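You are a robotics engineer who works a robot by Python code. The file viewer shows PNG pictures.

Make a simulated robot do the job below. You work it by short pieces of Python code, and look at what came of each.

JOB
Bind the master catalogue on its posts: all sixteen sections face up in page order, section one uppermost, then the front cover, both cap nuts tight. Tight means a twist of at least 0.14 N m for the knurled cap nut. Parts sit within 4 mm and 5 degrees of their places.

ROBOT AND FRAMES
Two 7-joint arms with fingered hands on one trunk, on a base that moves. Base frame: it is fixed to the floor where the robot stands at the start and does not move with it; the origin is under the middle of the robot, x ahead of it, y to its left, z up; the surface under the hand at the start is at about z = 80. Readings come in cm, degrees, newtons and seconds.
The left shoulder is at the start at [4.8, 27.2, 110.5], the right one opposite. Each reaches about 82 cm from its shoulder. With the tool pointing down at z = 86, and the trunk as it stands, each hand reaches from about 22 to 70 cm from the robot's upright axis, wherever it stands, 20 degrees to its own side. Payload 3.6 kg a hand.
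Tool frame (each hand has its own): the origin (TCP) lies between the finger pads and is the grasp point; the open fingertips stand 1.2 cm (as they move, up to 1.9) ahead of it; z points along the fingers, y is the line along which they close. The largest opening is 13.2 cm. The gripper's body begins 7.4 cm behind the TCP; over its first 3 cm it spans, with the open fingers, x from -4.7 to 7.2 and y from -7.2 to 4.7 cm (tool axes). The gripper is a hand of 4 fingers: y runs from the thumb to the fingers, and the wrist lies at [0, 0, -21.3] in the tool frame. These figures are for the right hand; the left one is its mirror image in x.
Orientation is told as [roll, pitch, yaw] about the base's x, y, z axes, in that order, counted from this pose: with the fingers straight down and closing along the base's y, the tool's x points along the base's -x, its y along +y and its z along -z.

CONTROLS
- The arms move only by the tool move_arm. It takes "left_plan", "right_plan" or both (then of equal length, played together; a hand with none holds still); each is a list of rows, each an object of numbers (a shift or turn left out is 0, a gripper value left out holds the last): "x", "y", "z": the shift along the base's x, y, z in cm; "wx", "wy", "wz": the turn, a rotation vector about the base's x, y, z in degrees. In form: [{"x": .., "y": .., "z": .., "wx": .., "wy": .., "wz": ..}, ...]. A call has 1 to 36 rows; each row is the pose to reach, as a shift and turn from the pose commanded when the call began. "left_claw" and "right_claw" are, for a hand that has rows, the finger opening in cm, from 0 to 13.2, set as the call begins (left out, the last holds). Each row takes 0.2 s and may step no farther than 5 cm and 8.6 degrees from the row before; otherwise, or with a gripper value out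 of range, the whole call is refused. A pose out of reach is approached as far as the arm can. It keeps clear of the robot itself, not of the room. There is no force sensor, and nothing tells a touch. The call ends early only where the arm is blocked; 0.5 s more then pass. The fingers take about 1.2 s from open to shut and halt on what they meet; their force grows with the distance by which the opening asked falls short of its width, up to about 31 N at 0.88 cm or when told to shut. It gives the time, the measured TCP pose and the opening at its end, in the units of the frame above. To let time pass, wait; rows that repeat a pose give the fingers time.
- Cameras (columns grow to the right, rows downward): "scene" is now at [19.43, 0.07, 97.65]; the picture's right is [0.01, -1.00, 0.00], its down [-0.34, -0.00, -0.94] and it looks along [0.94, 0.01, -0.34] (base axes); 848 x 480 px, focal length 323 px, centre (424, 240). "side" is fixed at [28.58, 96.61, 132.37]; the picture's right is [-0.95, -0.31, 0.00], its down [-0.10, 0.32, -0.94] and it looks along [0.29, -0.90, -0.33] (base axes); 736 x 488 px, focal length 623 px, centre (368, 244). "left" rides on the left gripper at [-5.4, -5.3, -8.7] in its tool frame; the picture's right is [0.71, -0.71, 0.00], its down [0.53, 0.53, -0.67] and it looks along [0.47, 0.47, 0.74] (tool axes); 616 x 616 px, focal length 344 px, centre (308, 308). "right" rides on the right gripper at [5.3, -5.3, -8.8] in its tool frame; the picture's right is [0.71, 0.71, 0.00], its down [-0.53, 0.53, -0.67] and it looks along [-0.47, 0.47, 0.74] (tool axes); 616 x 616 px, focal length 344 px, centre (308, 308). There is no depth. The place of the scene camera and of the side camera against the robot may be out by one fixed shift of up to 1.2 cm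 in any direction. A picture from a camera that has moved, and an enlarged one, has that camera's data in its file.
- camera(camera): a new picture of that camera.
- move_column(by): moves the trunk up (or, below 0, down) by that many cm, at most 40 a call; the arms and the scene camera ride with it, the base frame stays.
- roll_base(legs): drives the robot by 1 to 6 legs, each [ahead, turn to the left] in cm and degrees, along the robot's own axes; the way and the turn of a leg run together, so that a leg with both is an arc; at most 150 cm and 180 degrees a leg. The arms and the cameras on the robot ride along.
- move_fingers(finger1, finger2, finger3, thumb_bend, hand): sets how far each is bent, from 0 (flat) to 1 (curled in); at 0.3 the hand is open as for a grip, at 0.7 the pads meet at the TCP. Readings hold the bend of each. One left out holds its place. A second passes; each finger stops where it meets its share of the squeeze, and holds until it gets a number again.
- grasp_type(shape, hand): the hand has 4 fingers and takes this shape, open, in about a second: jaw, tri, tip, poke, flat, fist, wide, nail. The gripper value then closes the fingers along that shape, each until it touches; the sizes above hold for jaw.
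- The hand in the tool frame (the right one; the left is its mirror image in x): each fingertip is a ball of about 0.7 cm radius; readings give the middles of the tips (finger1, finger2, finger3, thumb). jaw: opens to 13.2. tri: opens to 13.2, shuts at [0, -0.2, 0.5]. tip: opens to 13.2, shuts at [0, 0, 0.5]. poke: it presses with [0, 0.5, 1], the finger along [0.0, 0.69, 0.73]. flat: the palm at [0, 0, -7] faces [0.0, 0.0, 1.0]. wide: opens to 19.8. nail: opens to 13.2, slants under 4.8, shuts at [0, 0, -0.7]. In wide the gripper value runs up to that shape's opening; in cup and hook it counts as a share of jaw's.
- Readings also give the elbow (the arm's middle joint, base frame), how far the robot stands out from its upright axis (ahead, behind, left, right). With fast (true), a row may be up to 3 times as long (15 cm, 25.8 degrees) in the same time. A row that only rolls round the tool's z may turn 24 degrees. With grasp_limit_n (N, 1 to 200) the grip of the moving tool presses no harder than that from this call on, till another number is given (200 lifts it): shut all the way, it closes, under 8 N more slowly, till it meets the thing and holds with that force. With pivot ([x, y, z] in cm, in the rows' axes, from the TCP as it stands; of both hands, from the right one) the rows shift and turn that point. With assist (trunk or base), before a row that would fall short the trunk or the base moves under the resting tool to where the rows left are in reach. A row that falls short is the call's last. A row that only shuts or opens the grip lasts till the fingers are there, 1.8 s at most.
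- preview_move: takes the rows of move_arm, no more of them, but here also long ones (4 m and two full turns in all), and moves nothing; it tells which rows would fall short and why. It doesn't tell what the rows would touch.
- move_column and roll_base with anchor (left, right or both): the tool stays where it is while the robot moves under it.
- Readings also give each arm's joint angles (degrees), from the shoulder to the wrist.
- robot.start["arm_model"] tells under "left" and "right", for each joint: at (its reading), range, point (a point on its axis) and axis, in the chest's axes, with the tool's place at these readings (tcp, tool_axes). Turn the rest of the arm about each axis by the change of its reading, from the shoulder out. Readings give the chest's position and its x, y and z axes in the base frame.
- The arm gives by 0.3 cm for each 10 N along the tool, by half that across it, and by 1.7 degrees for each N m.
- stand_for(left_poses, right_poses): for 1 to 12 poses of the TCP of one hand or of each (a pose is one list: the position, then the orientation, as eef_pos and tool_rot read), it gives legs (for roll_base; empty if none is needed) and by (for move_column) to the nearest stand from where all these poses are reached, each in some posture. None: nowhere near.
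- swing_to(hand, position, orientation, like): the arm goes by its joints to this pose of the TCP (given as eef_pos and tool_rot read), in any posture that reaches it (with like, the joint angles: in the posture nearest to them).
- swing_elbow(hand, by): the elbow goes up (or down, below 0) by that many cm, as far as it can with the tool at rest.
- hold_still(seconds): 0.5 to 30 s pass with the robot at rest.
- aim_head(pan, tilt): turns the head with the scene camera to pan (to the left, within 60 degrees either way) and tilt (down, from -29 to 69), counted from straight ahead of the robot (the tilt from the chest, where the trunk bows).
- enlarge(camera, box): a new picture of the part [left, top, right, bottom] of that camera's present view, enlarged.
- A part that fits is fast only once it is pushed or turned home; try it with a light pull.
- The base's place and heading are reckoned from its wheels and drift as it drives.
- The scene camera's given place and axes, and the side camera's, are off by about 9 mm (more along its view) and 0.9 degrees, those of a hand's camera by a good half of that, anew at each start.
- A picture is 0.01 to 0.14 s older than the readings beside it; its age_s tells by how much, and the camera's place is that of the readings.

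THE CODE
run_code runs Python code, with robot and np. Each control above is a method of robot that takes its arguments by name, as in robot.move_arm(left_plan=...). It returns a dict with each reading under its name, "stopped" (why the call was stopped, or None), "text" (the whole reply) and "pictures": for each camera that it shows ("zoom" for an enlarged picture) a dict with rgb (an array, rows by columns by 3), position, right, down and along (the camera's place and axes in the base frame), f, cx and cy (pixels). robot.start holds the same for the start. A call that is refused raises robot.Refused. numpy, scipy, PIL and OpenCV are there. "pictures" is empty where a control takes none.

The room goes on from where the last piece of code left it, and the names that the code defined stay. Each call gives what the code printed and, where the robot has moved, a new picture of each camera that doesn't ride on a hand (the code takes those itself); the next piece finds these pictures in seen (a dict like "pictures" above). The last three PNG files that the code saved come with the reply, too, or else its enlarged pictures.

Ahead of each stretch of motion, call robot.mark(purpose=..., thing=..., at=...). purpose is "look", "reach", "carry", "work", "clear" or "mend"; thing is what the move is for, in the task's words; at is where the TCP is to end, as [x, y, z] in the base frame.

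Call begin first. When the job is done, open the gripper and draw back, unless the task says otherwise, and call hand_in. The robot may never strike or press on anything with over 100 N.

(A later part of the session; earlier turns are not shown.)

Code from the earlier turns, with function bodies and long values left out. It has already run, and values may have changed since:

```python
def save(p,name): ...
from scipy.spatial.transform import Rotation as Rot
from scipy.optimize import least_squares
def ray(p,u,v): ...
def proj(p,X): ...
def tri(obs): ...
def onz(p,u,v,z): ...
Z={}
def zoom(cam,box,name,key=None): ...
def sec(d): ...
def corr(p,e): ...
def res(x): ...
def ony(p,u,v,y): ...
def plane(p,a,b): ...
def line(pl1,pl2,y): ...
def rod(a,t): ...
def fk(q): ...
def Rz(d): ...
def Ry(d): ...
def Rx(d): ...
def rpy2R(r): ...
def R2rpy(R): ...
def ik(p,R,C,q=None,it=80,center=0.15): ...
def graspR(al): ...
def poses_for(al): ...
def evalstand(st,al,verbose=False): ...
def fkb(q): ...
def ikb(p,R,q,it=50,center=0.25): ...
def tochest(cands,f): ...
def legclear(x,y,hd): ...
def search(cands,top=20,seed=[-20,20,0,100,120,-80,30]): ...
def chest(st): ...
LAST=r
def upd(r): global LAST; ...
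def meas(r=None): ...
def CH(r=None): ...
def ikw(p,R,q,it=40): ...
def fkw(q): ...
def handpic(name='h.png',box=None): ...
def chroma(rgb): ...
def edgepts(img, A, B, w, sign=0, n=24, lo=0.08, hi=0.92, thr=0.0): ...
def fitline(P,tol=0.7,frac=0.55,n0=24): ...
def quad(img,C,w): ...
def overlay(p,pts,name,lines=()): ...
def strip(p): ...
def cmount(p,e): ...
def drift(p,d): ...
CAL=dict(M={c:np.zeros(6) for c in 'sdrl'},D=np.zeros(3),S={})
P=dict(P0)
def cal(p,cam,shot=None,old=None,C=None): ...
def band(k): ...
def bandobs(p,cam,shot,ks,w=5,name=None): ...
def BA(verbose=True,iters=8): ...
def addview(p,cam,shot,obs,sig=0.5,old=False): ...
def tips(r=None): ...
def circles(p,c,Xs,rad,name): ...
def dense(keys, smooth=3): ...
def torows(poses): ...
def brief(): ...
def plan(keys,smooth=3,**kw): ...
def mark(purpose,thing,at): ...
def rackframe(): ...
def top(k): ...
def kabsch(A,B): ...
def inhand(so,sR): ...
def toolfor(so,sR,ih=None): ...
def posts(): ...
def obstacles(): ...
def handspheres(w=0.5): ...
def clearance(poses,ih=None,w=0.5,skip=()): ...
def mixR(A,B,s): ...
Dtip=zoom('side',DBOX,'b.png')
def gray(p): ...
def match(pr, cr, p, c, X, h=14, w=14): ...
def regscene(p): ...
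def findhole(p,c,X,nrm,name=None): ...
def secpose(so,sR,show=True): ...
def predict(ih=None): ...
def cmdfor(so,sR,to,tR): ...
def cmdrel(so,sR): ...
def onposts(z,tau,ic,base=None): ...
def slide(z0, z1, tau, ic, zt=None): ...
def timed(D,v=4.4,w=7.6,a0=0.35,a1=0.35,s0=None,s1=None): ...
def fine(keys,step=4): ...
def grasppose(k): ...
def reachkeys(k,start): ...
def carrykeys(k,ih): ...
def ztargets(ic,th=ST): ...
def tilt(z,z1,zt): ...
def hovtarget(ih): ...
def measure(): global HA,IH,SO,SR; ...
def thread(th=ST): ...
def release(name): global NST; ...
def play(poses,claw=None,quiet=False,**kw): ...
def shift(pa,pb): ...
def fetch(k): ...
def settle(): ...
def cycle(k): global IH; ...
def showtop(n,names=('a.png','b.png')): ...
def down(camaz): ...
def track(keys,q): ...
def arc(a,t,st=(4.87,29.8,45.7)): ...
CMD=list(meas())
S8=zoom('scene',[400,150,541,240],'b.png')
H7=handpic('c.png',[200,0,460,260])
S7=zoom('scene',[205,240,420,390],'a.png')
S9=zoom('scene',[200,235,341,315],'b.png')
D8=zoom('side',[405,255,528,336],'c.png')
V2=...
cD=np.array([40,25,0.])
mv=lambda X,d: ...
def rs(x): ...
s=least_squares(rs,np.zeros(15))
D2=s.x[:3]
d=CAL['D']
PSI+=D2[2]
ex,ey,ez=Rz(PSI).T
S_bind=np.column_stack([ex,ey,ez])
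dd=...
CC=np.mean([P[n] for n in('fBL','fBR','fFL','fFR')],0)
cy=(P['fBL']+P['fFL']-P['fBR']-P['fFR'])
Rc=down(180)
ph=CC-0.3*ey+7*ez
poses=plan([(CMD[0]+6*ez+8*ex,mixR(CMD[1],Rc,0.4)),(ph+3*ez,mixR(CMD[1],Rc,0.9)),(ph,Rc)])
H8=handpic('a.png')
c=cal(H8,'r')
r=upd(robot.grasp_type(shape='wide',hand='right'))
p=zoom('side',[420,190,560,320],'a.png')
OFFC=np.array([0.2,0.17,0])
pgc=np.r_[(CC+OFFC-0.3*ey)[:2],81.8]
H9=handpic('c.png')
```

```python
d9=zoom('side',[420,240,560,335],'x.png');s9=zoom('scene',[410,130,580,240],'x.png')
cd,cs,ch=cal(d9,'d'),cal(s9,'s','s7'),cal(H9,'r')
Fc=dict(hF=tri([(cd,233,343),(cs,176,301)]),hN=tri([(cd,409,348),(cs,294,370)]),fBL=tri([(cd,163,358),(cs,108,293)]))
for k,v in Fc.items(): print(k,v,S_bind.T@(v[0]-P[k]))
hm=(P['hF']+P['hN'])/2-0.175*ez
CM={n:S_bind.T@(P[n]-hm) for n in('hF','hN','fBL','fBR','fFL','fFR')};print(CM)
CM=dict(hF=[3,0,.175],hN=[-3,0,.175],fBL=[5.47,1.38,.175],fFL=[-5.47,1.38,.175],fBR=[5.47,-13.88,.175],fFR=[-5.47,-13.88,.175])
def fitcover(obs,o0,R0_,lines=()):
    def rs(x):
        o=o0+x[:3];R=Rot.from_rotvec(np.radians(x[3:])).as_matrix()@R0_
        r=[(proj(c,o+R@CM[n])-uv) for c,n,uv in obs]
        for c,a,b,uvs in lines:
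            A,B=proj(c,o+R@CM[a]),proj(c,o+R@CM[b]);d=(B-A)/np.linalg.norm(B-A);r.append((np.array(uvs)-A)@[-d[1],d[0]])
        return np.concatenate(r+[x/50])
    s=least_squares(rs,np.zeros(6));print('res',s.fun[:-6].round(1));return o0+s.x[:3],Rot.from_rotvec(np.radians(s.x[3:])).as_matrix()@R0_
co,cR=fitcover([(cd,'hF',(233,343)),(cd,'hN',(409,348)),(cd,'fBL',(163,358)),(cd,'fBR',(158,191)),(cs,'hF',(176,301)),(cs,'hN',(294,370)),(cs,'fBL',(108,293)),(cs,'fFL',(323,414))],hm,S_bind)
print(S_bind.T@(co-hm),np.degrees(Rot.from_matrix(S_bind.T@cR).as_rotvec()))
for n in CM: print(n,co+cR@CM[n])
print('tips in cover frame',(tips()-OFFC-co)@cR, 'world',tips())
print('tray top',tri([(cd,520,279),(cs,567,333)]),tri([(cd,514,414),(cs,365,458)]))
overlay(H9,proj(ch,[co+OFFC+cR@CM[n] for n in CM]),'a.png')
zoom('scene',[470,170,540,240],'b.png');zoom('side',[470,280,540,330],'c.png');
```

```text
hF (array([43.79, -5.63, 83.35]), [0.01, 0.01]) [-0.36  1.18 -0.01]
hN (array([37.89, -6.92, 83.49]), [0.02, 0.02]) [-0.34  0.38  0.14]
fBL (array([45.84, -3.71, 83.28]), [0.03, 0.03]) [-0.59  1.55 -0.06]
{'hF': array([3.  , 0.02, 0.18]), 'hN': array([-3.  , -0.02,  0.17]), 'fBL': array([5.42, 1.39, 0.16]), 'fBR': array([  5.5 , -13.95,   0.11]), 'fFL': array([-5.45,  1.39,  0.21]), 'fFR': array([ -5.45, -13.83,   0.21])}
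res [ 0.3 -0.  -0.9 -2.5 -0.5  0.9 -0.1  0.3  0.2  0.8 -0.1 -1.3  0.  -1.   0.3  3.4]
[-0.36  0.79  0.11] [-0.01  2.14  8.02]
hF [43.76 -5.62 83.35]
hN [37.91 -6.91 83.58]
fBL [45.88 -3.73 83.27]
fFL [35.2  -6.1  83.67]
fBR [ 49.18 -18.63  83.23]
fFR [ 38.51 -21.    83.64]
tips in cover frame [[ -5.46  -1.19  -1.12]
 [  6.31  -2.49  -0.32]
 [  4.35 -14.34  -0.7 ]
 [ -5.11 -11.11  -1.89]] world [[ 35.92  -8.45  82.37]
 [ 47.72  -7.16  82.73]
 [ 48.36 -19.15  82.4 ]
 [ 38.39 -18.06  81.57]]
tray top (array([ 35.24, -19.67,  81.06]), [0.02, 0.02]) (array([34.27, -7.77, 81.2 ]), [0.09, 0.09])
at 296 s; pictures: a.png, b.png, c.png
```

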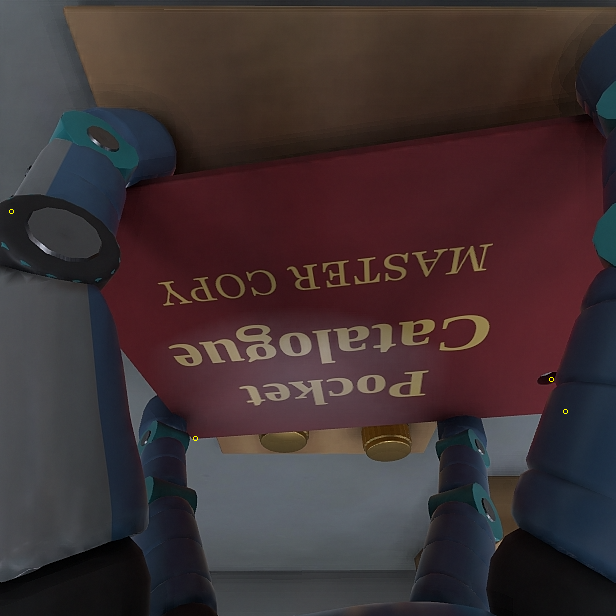

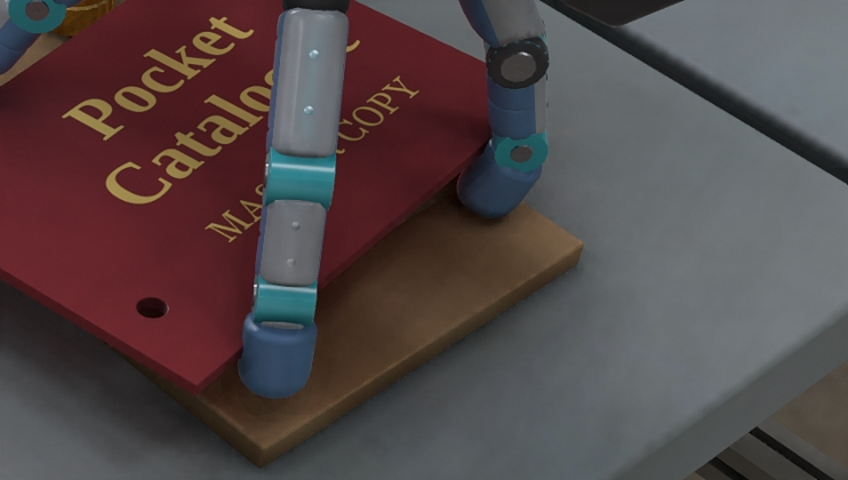

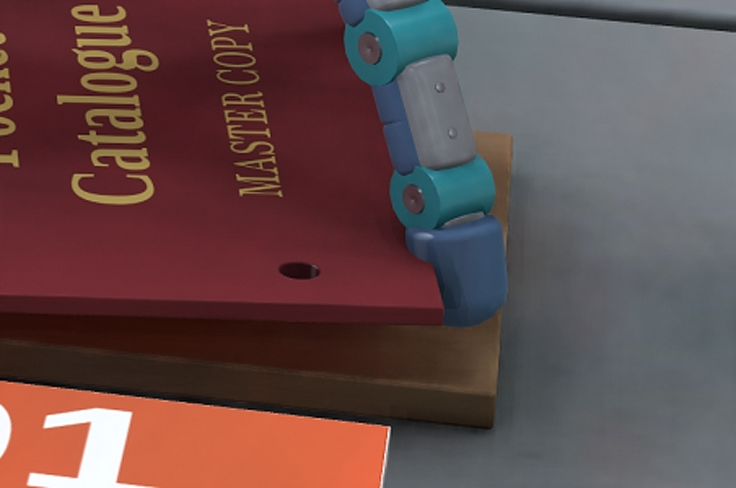

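```python
mark('mend','front cover',np.r_[CMD[0][:2],82.5])
play([(np.r_[CMD[0][:2],82.5],Rc)]*4,claw=18.4);print(LAST['right_fingertips'],LAST['right_bend'])
d9=zoom('side',[420,240,560,335],'a.png');s9=zoom('scene',[410,130,580,240],'b.png');H9=handpic('c.png')
```

```text
t 297.2 p [ 41.85 -13.6   82.55] err [-0.12 -0.21  0.05] [ 0.08 -0.06  0.11] w 18.23 q [-11.2, 49.5, -9.2, 89.1, 48.7, -71.7, -21.6] stop None
[[9.64, 0.02, -1.03], [0.09, 9.66, -1.08], [-10.0, -0.03, -1.33], [-0.02, -9.69, -1.17]] [0.06, 0.04, 0.0, 0.03]
at 297 s; pictures: scene, side, a.png, b.png, c.png
```

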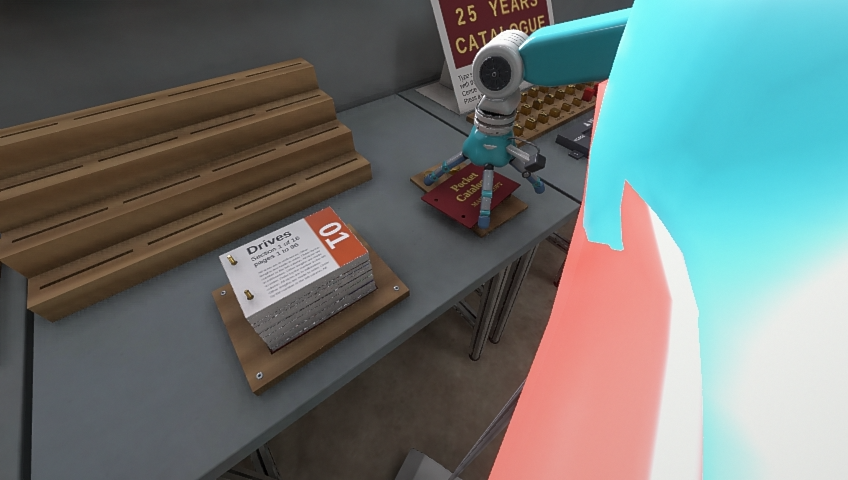

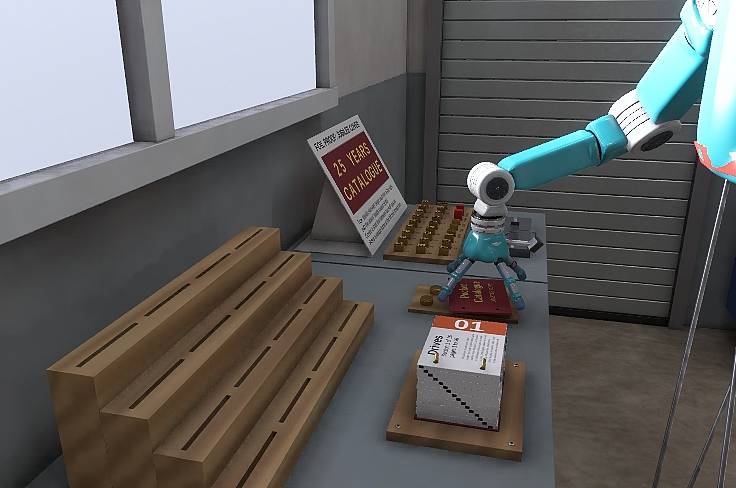

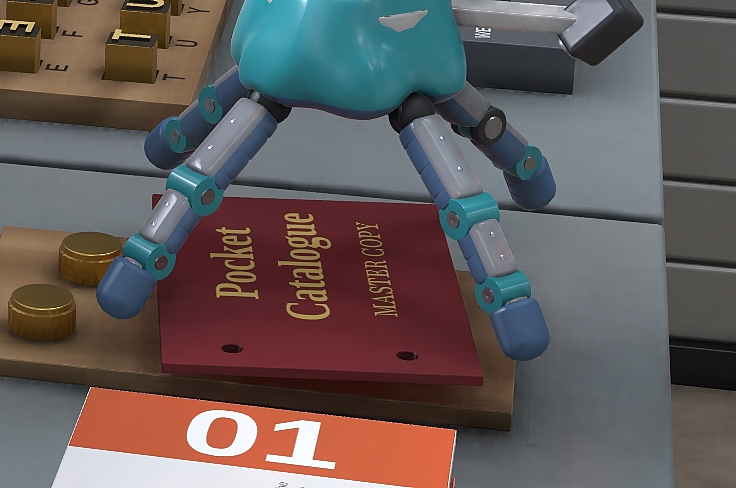

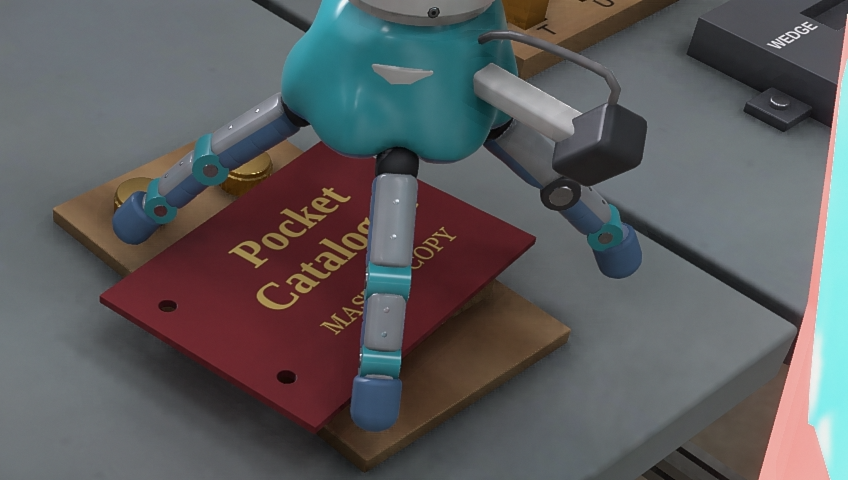

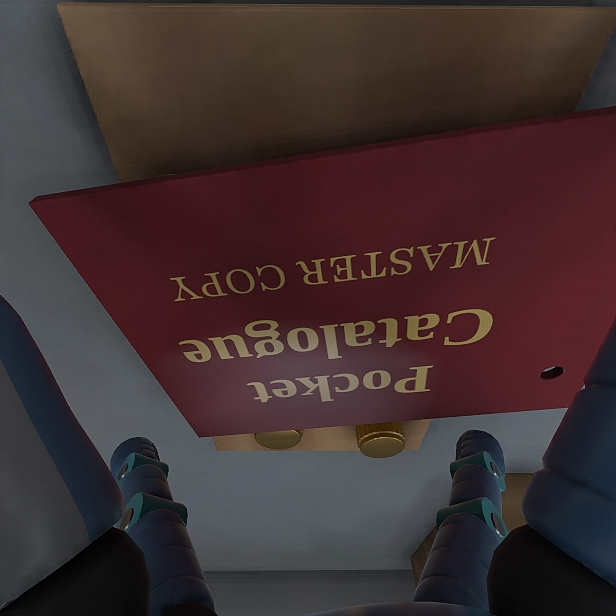

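```python
cd,cs,ch=cal(d9,'d'),cal(s9,'s','s7'),cal(H9,'r')
co,cR=fitcover([(cd,'hF',(231.5,348.5)),(cd,'hN',(407.5,356)),(cd,'fBL',(161.5,363.5)),(cd,'fFL',(483,376.5)),(cd,'fBR',(152,195)),(cs,'hF',(167.5,305.5)),(cs,'hN',(287,377)),(cs,'fBL',(100,298)),(cs,'fFL',(316,424)),(cs,'fFR',(535.5,237))],hm,S_bind)
print(S_bind.T@(co-hm),np.degrees(Rot.from_matrix(S_bind.T@cR).as_rotvec()))
dd_=[onz(ch,*uv,(co+cR@CM[n])[2])-(co+cR@CM[n]) for n,uv in dict(fFR=(29,203),fBR=(198,437),hF=(552.5,372.5)).items()];print(np.array(dd_))
OFFC=np.mean(dd_,0);cen=co+cR@[0,-6.25,0];yaw=np.degrees(Rot.from_matrix(S_bind.T@cR).as_rotvec())[2]
e=meas()[0]-CMD[0];print(cen,OFFC,e)
pgc=np.r_[(cen+OFFC-e)[:2],82.15];Rc2=down(180+yaw)
print(pgc-CMD[0])
mark('mend','front cover',pgc)
play(plan([(pgc,Rc2)],v=1.0,w=3.5),claw=17.6);print(LAST['right_fingertips'])
print('tips in cover frame',(tips()-OFFC-co)@cR)
d9=zoom('side',[420,240,560,335],'a.png');s9=zoom('scene',[410,130,580,240],'b.png');H9=handpic('c.png')
```

```text
res [-0.1  0.7 -1.1 -0.8 -0.6  0.3  0.8 -1.5 -0.9 -0.1  0.4  1.3 -0.4 -0.5 -0.8 -1.8  0.6  2.8  1.3  0.4]
[-0.34  1.21 -0.01] [0.1  0.55 8.81]
[[0.26 0.11 0.  ]
 [0.63 0.04 0.  ]
 [0.47 0.51 0.  ]]
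[ 42.26 -11.93  83.16] [0.45 0.22 0.  ] [-0.12 -0.21  0.05]
[ 0.86  1.89 -0.35]
t 298.6 p [ 42.91 -11.68  82.2 ] err [ 0.07 -0.19  0.05] [-0.12  0.19  0.1 ] w 17.67 q [-7.7, 49.5, -12.9, 88.0, 48.3, -71.7, -27.7] stop None
[[9.47, 0.0, -0.89], [-0.03, 9.61, -0.89], [-9.57, -0.07, -0.86], [-0.04, -9.5, -0.96]]
tips in cover frame [[ -6.51   0.42  -0.13]
 [  7.01   0.52  -0.06]
 [  6.93 -13.07  -0.04]
 [ -6.48 -13.03  -0.01]]
at 299 s; pictures: scene, side, a.png, b.png, c.png
```

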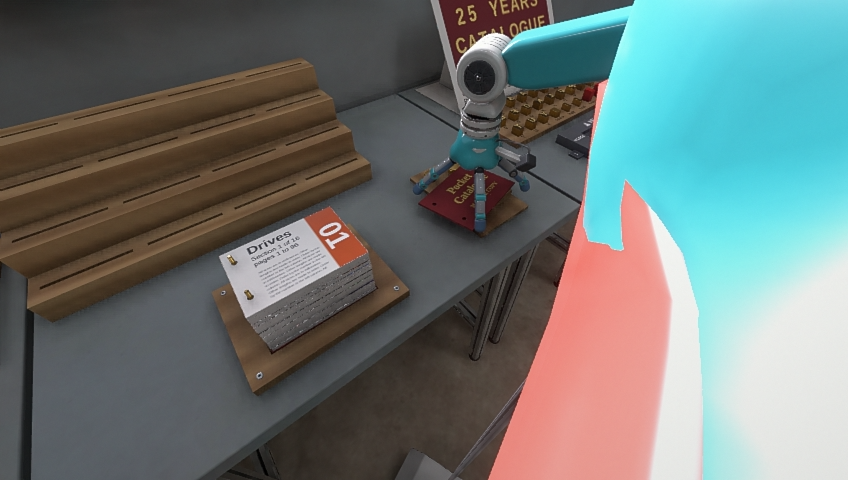

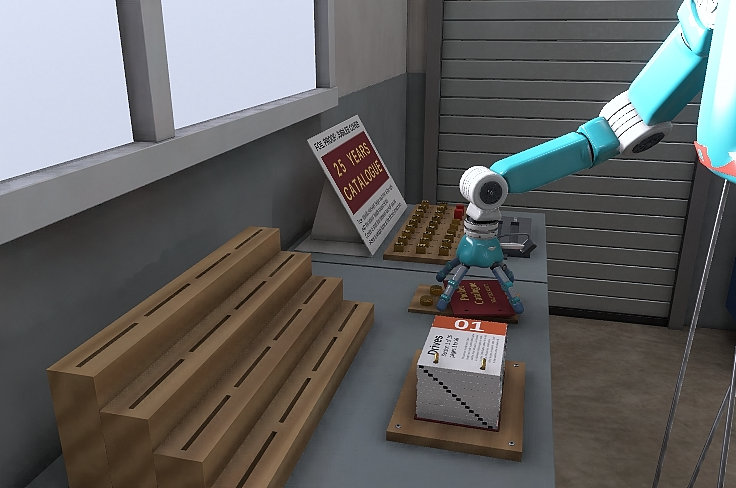

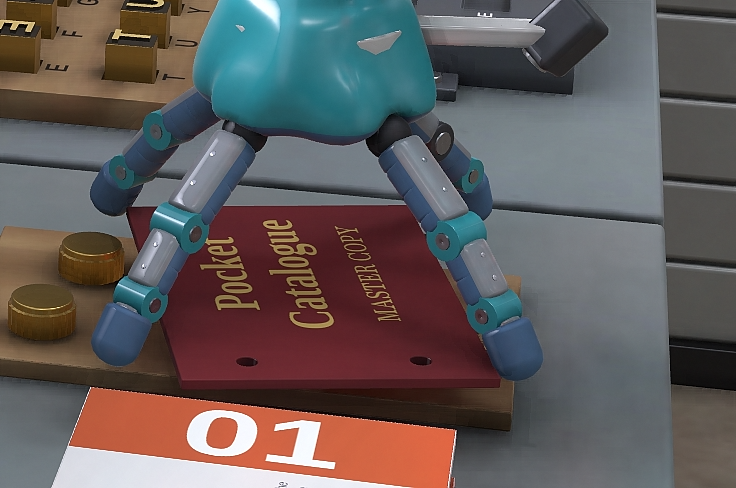

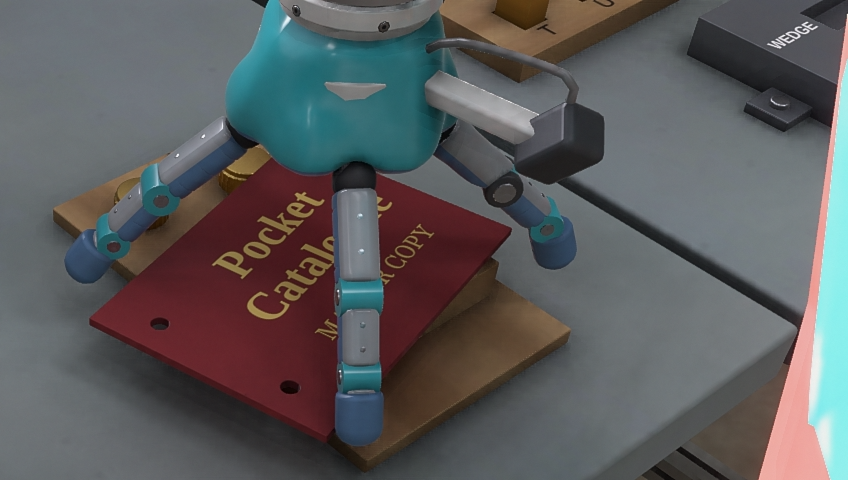

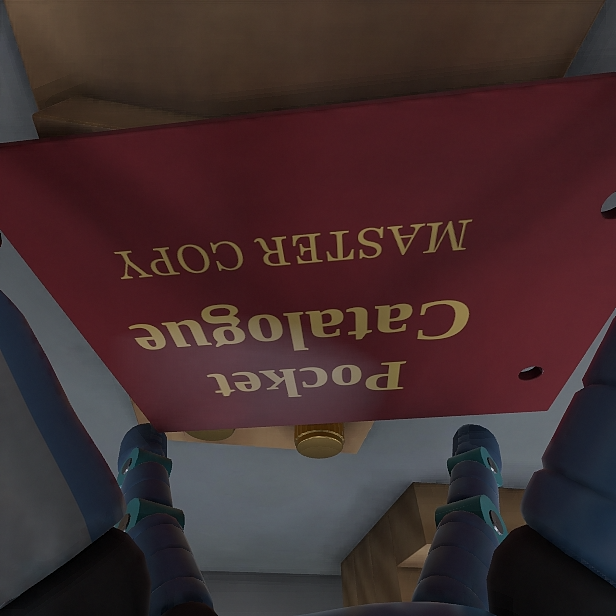

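```python
cd,cs,ch=cal(d9,'d'),cal(s9,'s','s7'),cal(H9,'r')
co,cR=fitcover([(cd,'hF',(247,361.5)),(cd,'hN',(421.5,360.5)),(cd,'fBL',(179.5,380)),(cd,'fFL',(499,379)),(cd,'fBR',(127,208)),(cs,'hF',(159.5,323.5)),(cs,'hN',(290,386.5)),(cs,'fBL',(89,320)),(cs,'fFL',(326,435)),(cs,'fFR',(511.5,228))],hm,S_bind)
print(S_bind.T@(co-hm),np.degrees(Rot.from_matrix(S_bind.T@cR).as_rotvec()))
cen=co+cR@[0,-6.25,0];print('centre',cen,S_bind.T@(cen-CC))
print([onz(ch,*uv,(co+cR@CM[n])[2])-(co+cR@CM[n]) for n,uv in dict(fBL=(548,410),hF=(531,373)).items()])
bc=onz(cs,497,262,83.0);print('block corner',bc,S_bind.T@(bc-CC),cR.T@(bc-co),'hand cam',S_bind.T@(onz(ch,33,115,83.0)-OFFC-CC),S_bind.T@(onz(ch,36,140,83.0)-OFFC-CC))
c0=cal(Z['s_c'],'s','s0',True)
for uv in((295,316),(597,304)): print('block foot at start',S_bind.T@(mv(onz(c0,*uv,81.05),D2)-CC))
print('tips in cover frame',(tips()-OFFC-co)@cR)
overlay(H9,proj(ch,[co+OFFC+cR@CM[n] for n in CM]),'a.png');zoom('scene',[470,170,540,240],'b.png');handpic('c.png',[90,380,220,510]);
```

```text
res [-0.9  0.9 -1.5  0.1  0.5  0.7  1.8 -1.6 -1.1 -0.7  0.   0.7 -0.8  0.4 -0.5 -1.9  0.9  0.8  1.2  0.9]
[-0.88  1.86  0.  ] [ 0.08  0.5  14.86]
centre [ 42.3  -11.14  83.17] [ 0.72  2.07 -0.19]
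[array([0.28, 0.21, 0.  ]), array([0.3 , 0.17, 0.  ])]
block corner [ 38.73 -18.42  83.  ] [-3.41 -4.91 -0.36] [ -5.78 -11.94  -0.21] hand cam [-3.73 -5.1  -0.36] [-3.25 -5.2  -0.36]
block foot at start [-3.25  3.4  -2.31]
block foot at start [-3.21 -5.14 -2.31]
tips in cover frame [[ -6.07   0.33  -0.13]
 [  7.38  -0.99  -0.07]
 [  5.87 -14.5   -0.06]
 [ -7.45 -13.04  -0.03]]
at 299 s; pictures: a.png, b.png, c.png
```

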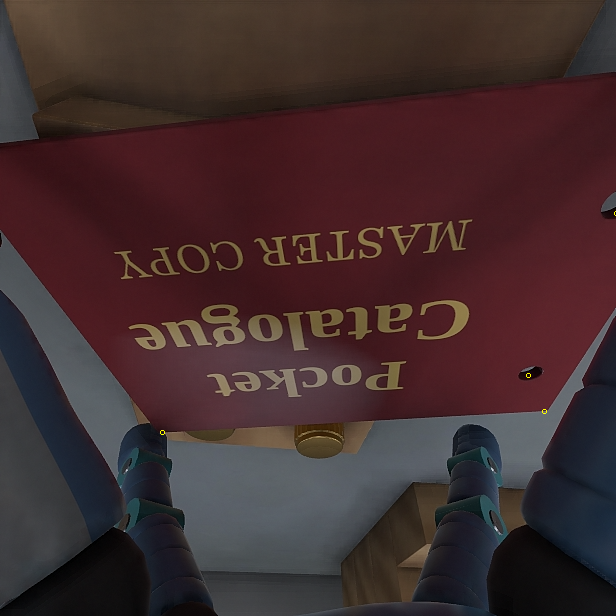

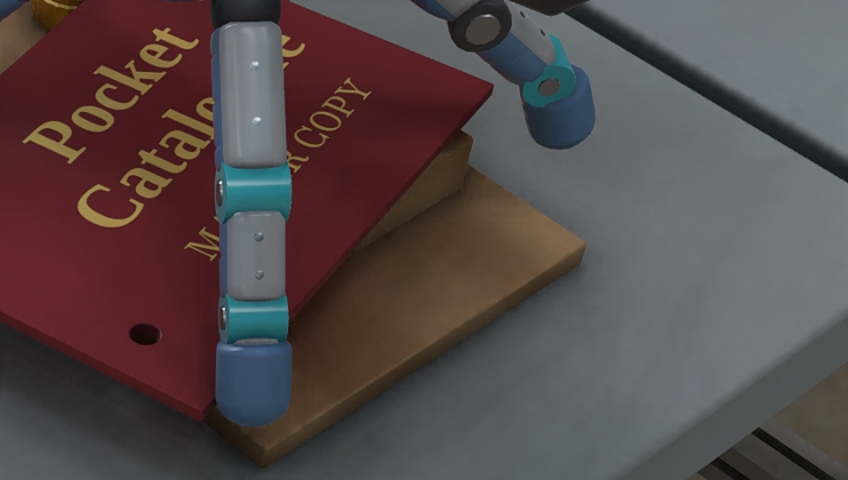

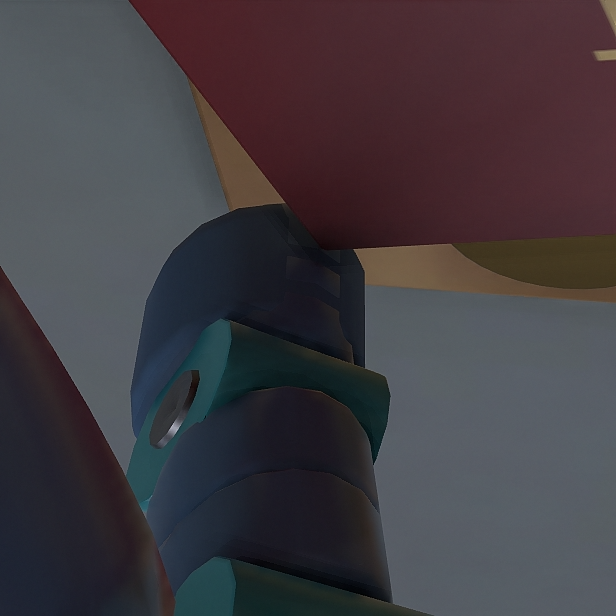

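```python
OFFC=np.array([0.28,0.19,0]);yaw=np.degrees(Rot.from_matrix(S_bind.T@cR).as_rotvec())[2]-1.5
e=np.array([0.0,-0.2,0.05])
pgc=np.r_[(cen+cR@[-0.12,0.2,0]+OFFC-e)[:2],82.0];Rc2=down(180+yaw)
mark('mend','front cover',pgc)
p0,R0_=CMD
rows=[(p0+h*ez,R0_) for h in (0.3,0.8,1.1)]+[(p0+1.1*ez+(pgc-p0)*[1,1,0]*s,mixR(R0_,Rc2,s)) for s in (0.35,0.75)]+[(pgc+h*ez,Rc2) for h in (0.9,0.35,0.0)]
play(rows,claw=19.6);print(LAST['right_fingertips'])
print('tips in cover frame',(tips()-OFFC-co)@cR)
d9=zoom('side',[420,240,560,335],'a.png');s9=zoom('scene',[410,130,580,240],'b.png');H9=handpic('c.png')
for p,c,n,o in((d9,cal(d9,'d'),'a.png',0),(s9,cal(s9,'s','s7'),'b.png',0),(H9,cal(H9,'r'),'c.png',OFFC)): overlay(p,proj(c,[co+o+cR@CM[k] for k in CM]),n)
```

```text
t 300.4 p [ 42.33 -10.77  81.98] err [-0.07 -0.17 -0.02] [0.   0.22 0.05] w 19.49 q [-7.8, 48.9, -13.6, 89.3, 47.3, -72.1, -30.5] stop None
[[10.13, -0.03, -1.52], [0.04, 10.29, -1.69], [-10.4, 0.05, -1.73], [-0.03, -10.39, -1.77]]
tips in cover frame [[ -7.17   1.32   0.28]
 [  7.26   1.12   0.52]
 [  7.03 -13.5    0.58]
 [ -7.69 -13.18   0.55]]
at 300 s; pictures: scene, side, a.png, b.png, c.png
```

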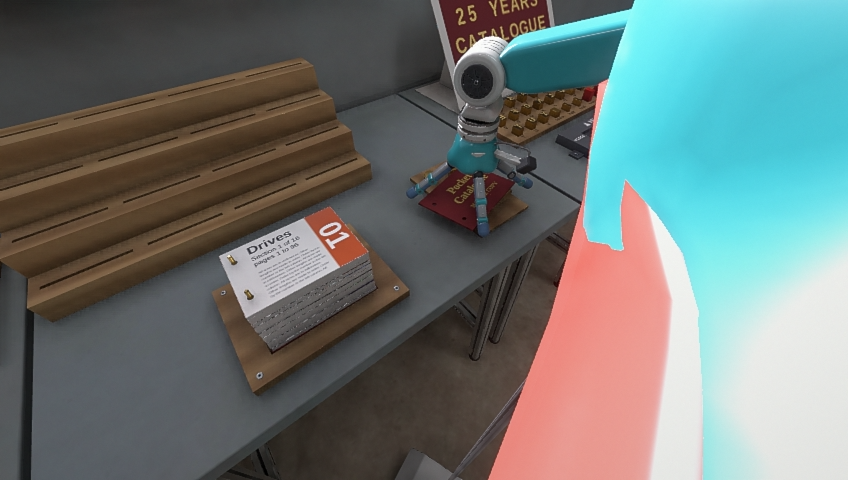

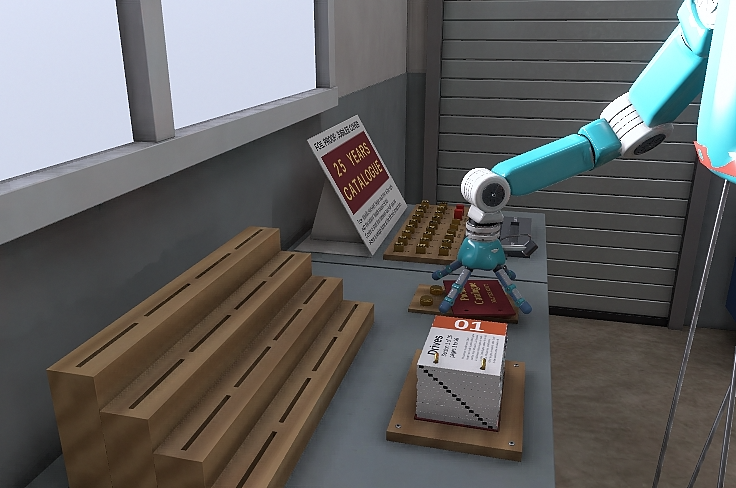

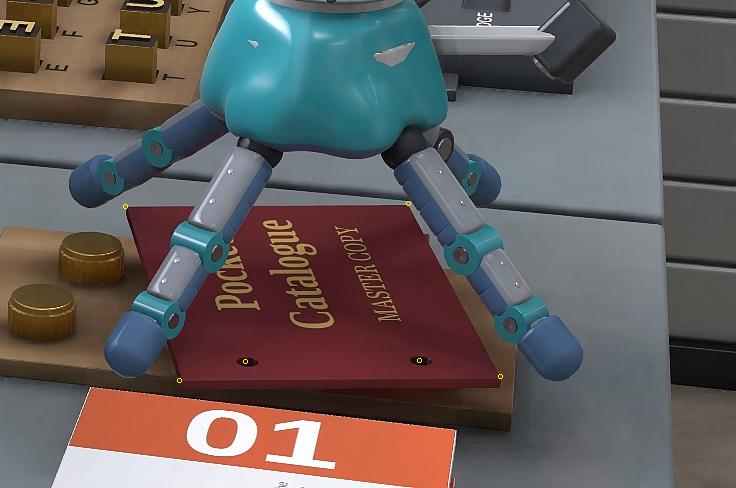

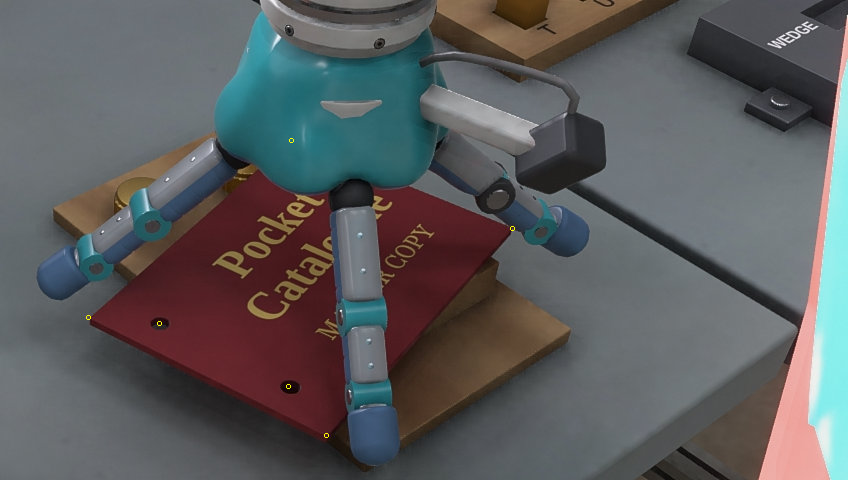

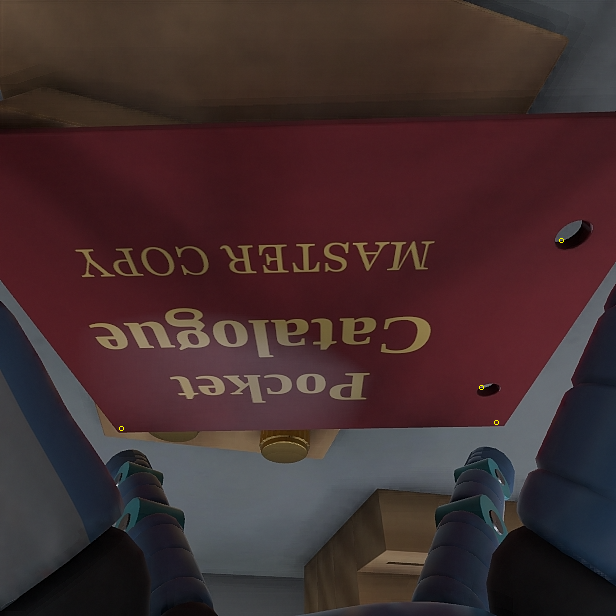

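```python
play([(CMD[0]+0.2*ez,CMD[1])]*4,claw=14.6);print(LAST['right_fingertips'],LAST['right_bend'])
print('tips in cover frame',(tips()-OFFC-co)@cR)
d9=zoom('side',[420,240,560,335],'a.png');s9=zoom('scene',[410,130,580,240],'b.png');H9=handpic('c.png')
```

```text
t 301.7 p [ 42.27 -10.82  82.28] err [-0.13 -0.22  0.08] [0.   0.22 0.05] w 18.7 q [-8.0, 49.1, -13.4, 89.7, 47.4, -72.3, -30.4] stop None
[[9.57, -0.01, -0.95], [0.12, 9.59, -0.97], [-9.78, -0.01, -1.07], [-0.01, -9.83, -1.08]] [0.06, 0.05, 0.0, 0.07]
tips in cover frame [[ -6.85   0.9    0.02]
 [  6.62   0.67   0.1 ]
 [  6.48 -13.12   0.22]
 [ -7.37 -12.81   0.16]]
at 302 s; pictures: scene, side, a.png, b.png, c.png
```

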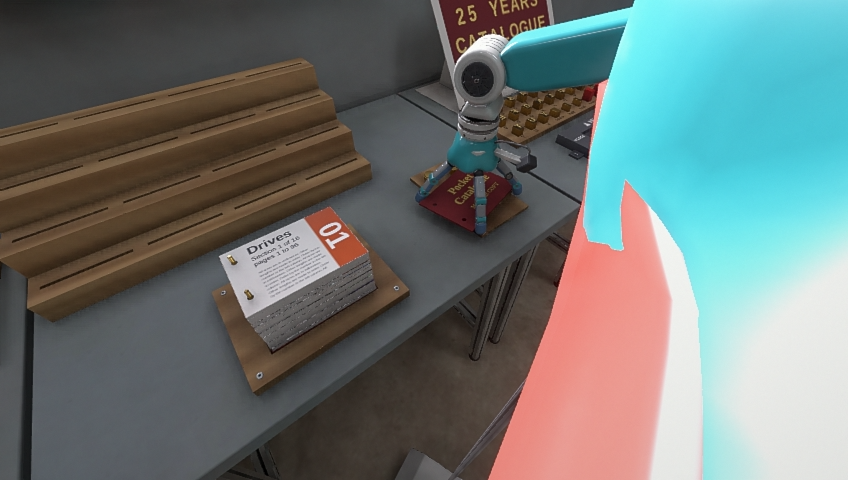

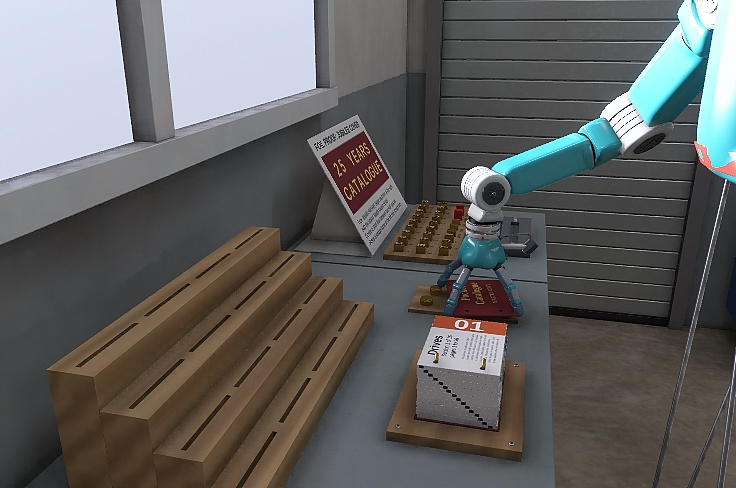

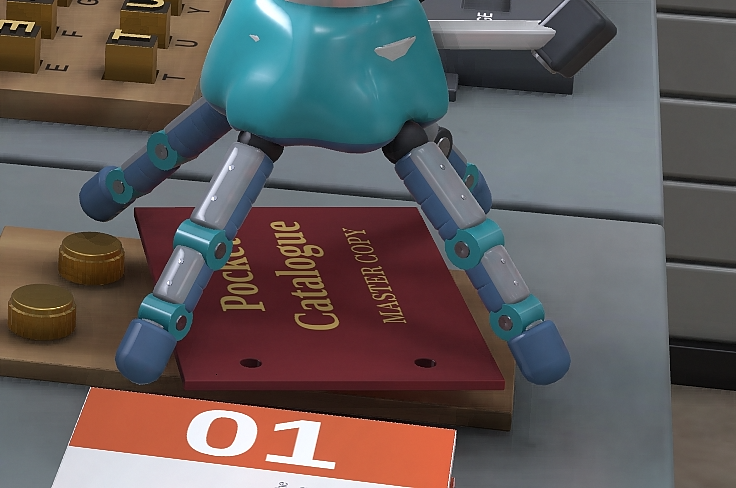

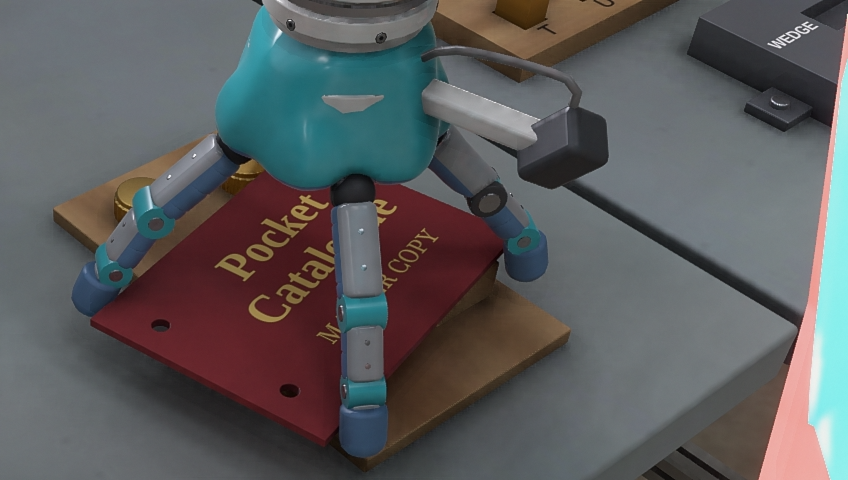

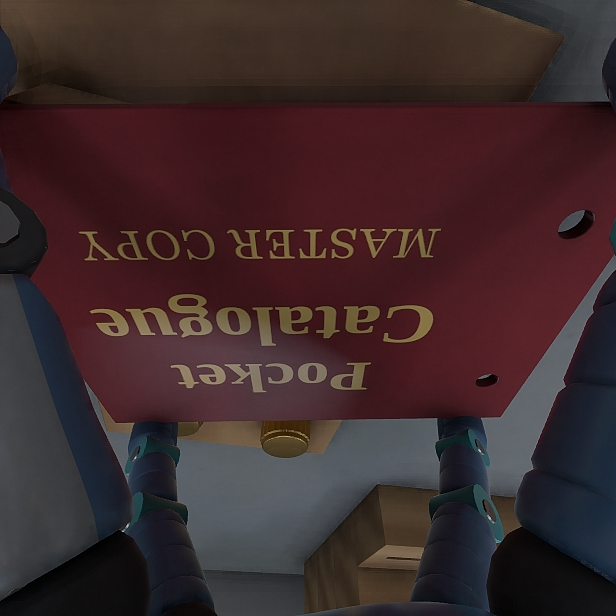

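```python
r=upd(robot.hold_still(seconds=0.5));brief();print(LAST['right_fingertips'],LAST['right_bend'])
print('tips in cover frame',(tips()-OFFC-co)@cR)
d9=zoom('side',[420,240,560,335],'a.png');s9=zoom('scene',[410,130,580,240],'b.png');H9=handpic('c.png')
```

```text
t 302.6 p [ 42.34 -10.79  82.37] err [-0.06 -0.19  0.17] [-0.05 -0.09 -0.15] w 15.44 q [-8.1, 49.3, -13.1, 90.1, 47.5, -72.4, -30.1] stop None
[[8.13, -0.06, -0.04], [0.0, 8.32, -0.11], [-8.4, -0.03, -0.15], [-0.01, -8.09, -0.02]] [0.21, 0.21, 0.2, 0.14]
tips in cover frame [[ -5.79  -0.15  -0.84]
 [  5.88  -0.31  -0.66]
 [  5.58 -12.15  -0.57]
 [ -6.04 -11.58  -0.82]]
at 303 s; pictures: scene, side, a.png, b.png, c.png
```

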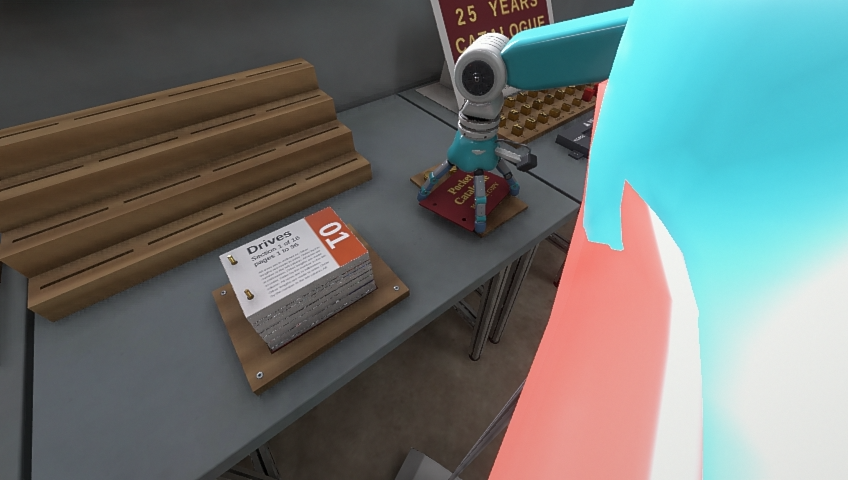

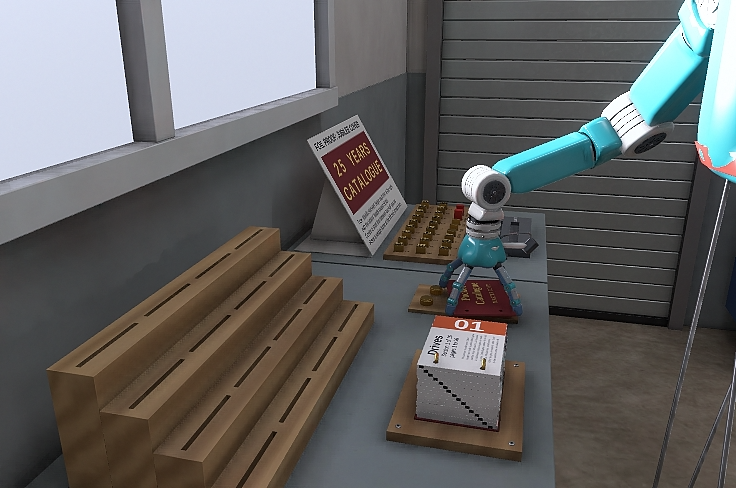

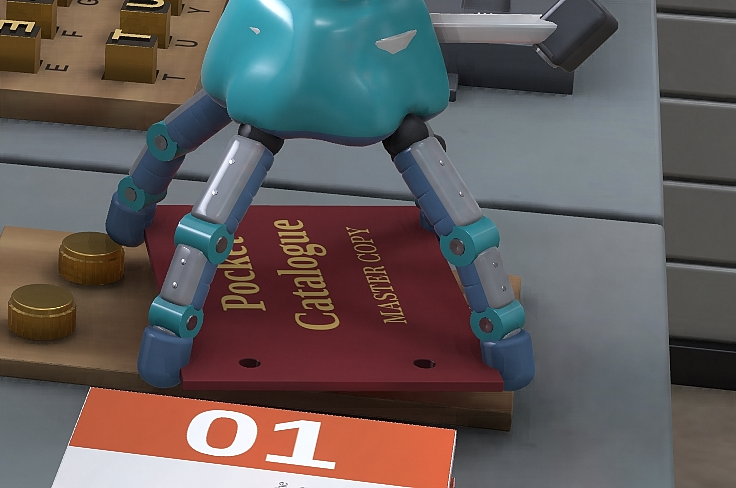

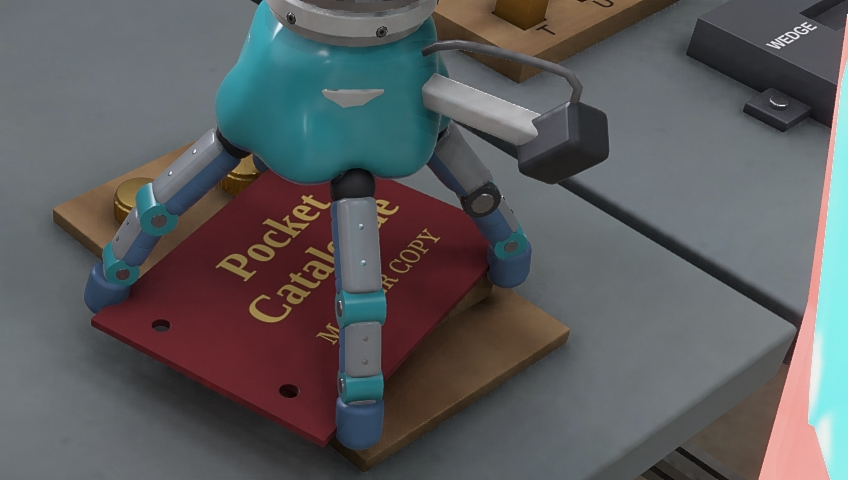

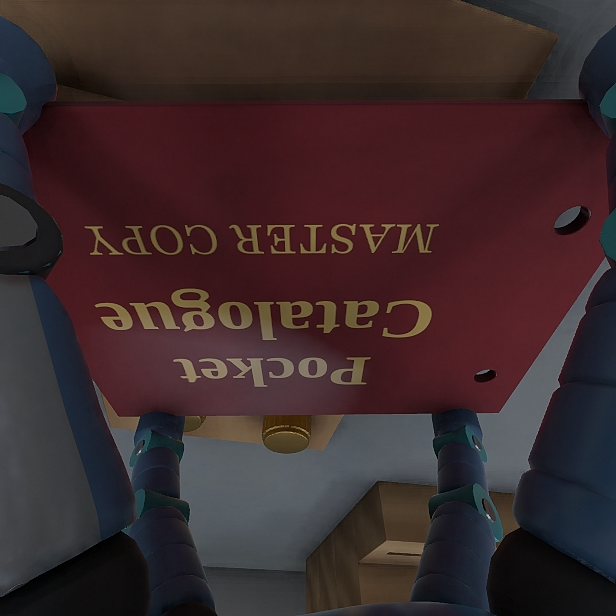

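```python
mark('carry','front cover',posts()-6.2*ey-2.2*ez)
HB=H9
play([(CMD[0]+h*ez,CMD[1]) for h in (0.3,0.8,1.5,2.0)]);print(LAST['right_fingertips'],LAST['right_bend'])
d9=zoom('side',[420,230,560,325],'a.png');s9=zoom('scene',[410,120,580,230],'b.png');H9=handpic('c.png')
```

```text
t 303.9 p [ 42.35 -10.69  84.2 ] err [-0.05 -0.09  0.  ] [-0.09  0.27  0.05] w 15.37 q [-8.9, 51.0, -12.0, 93.8, 48.6, -74.8, -28.7] stop None
[[8.31, -0.02, -0.06], [0.02, 8.25, -0.04], [-8.31, 0.06, -0.25], [-0.01, -8.09, -0.02]] [0.21, 0.21, 0.2, 0.18]
at 304 s; pictures: scene, side, a.png, b.png, c.png
```

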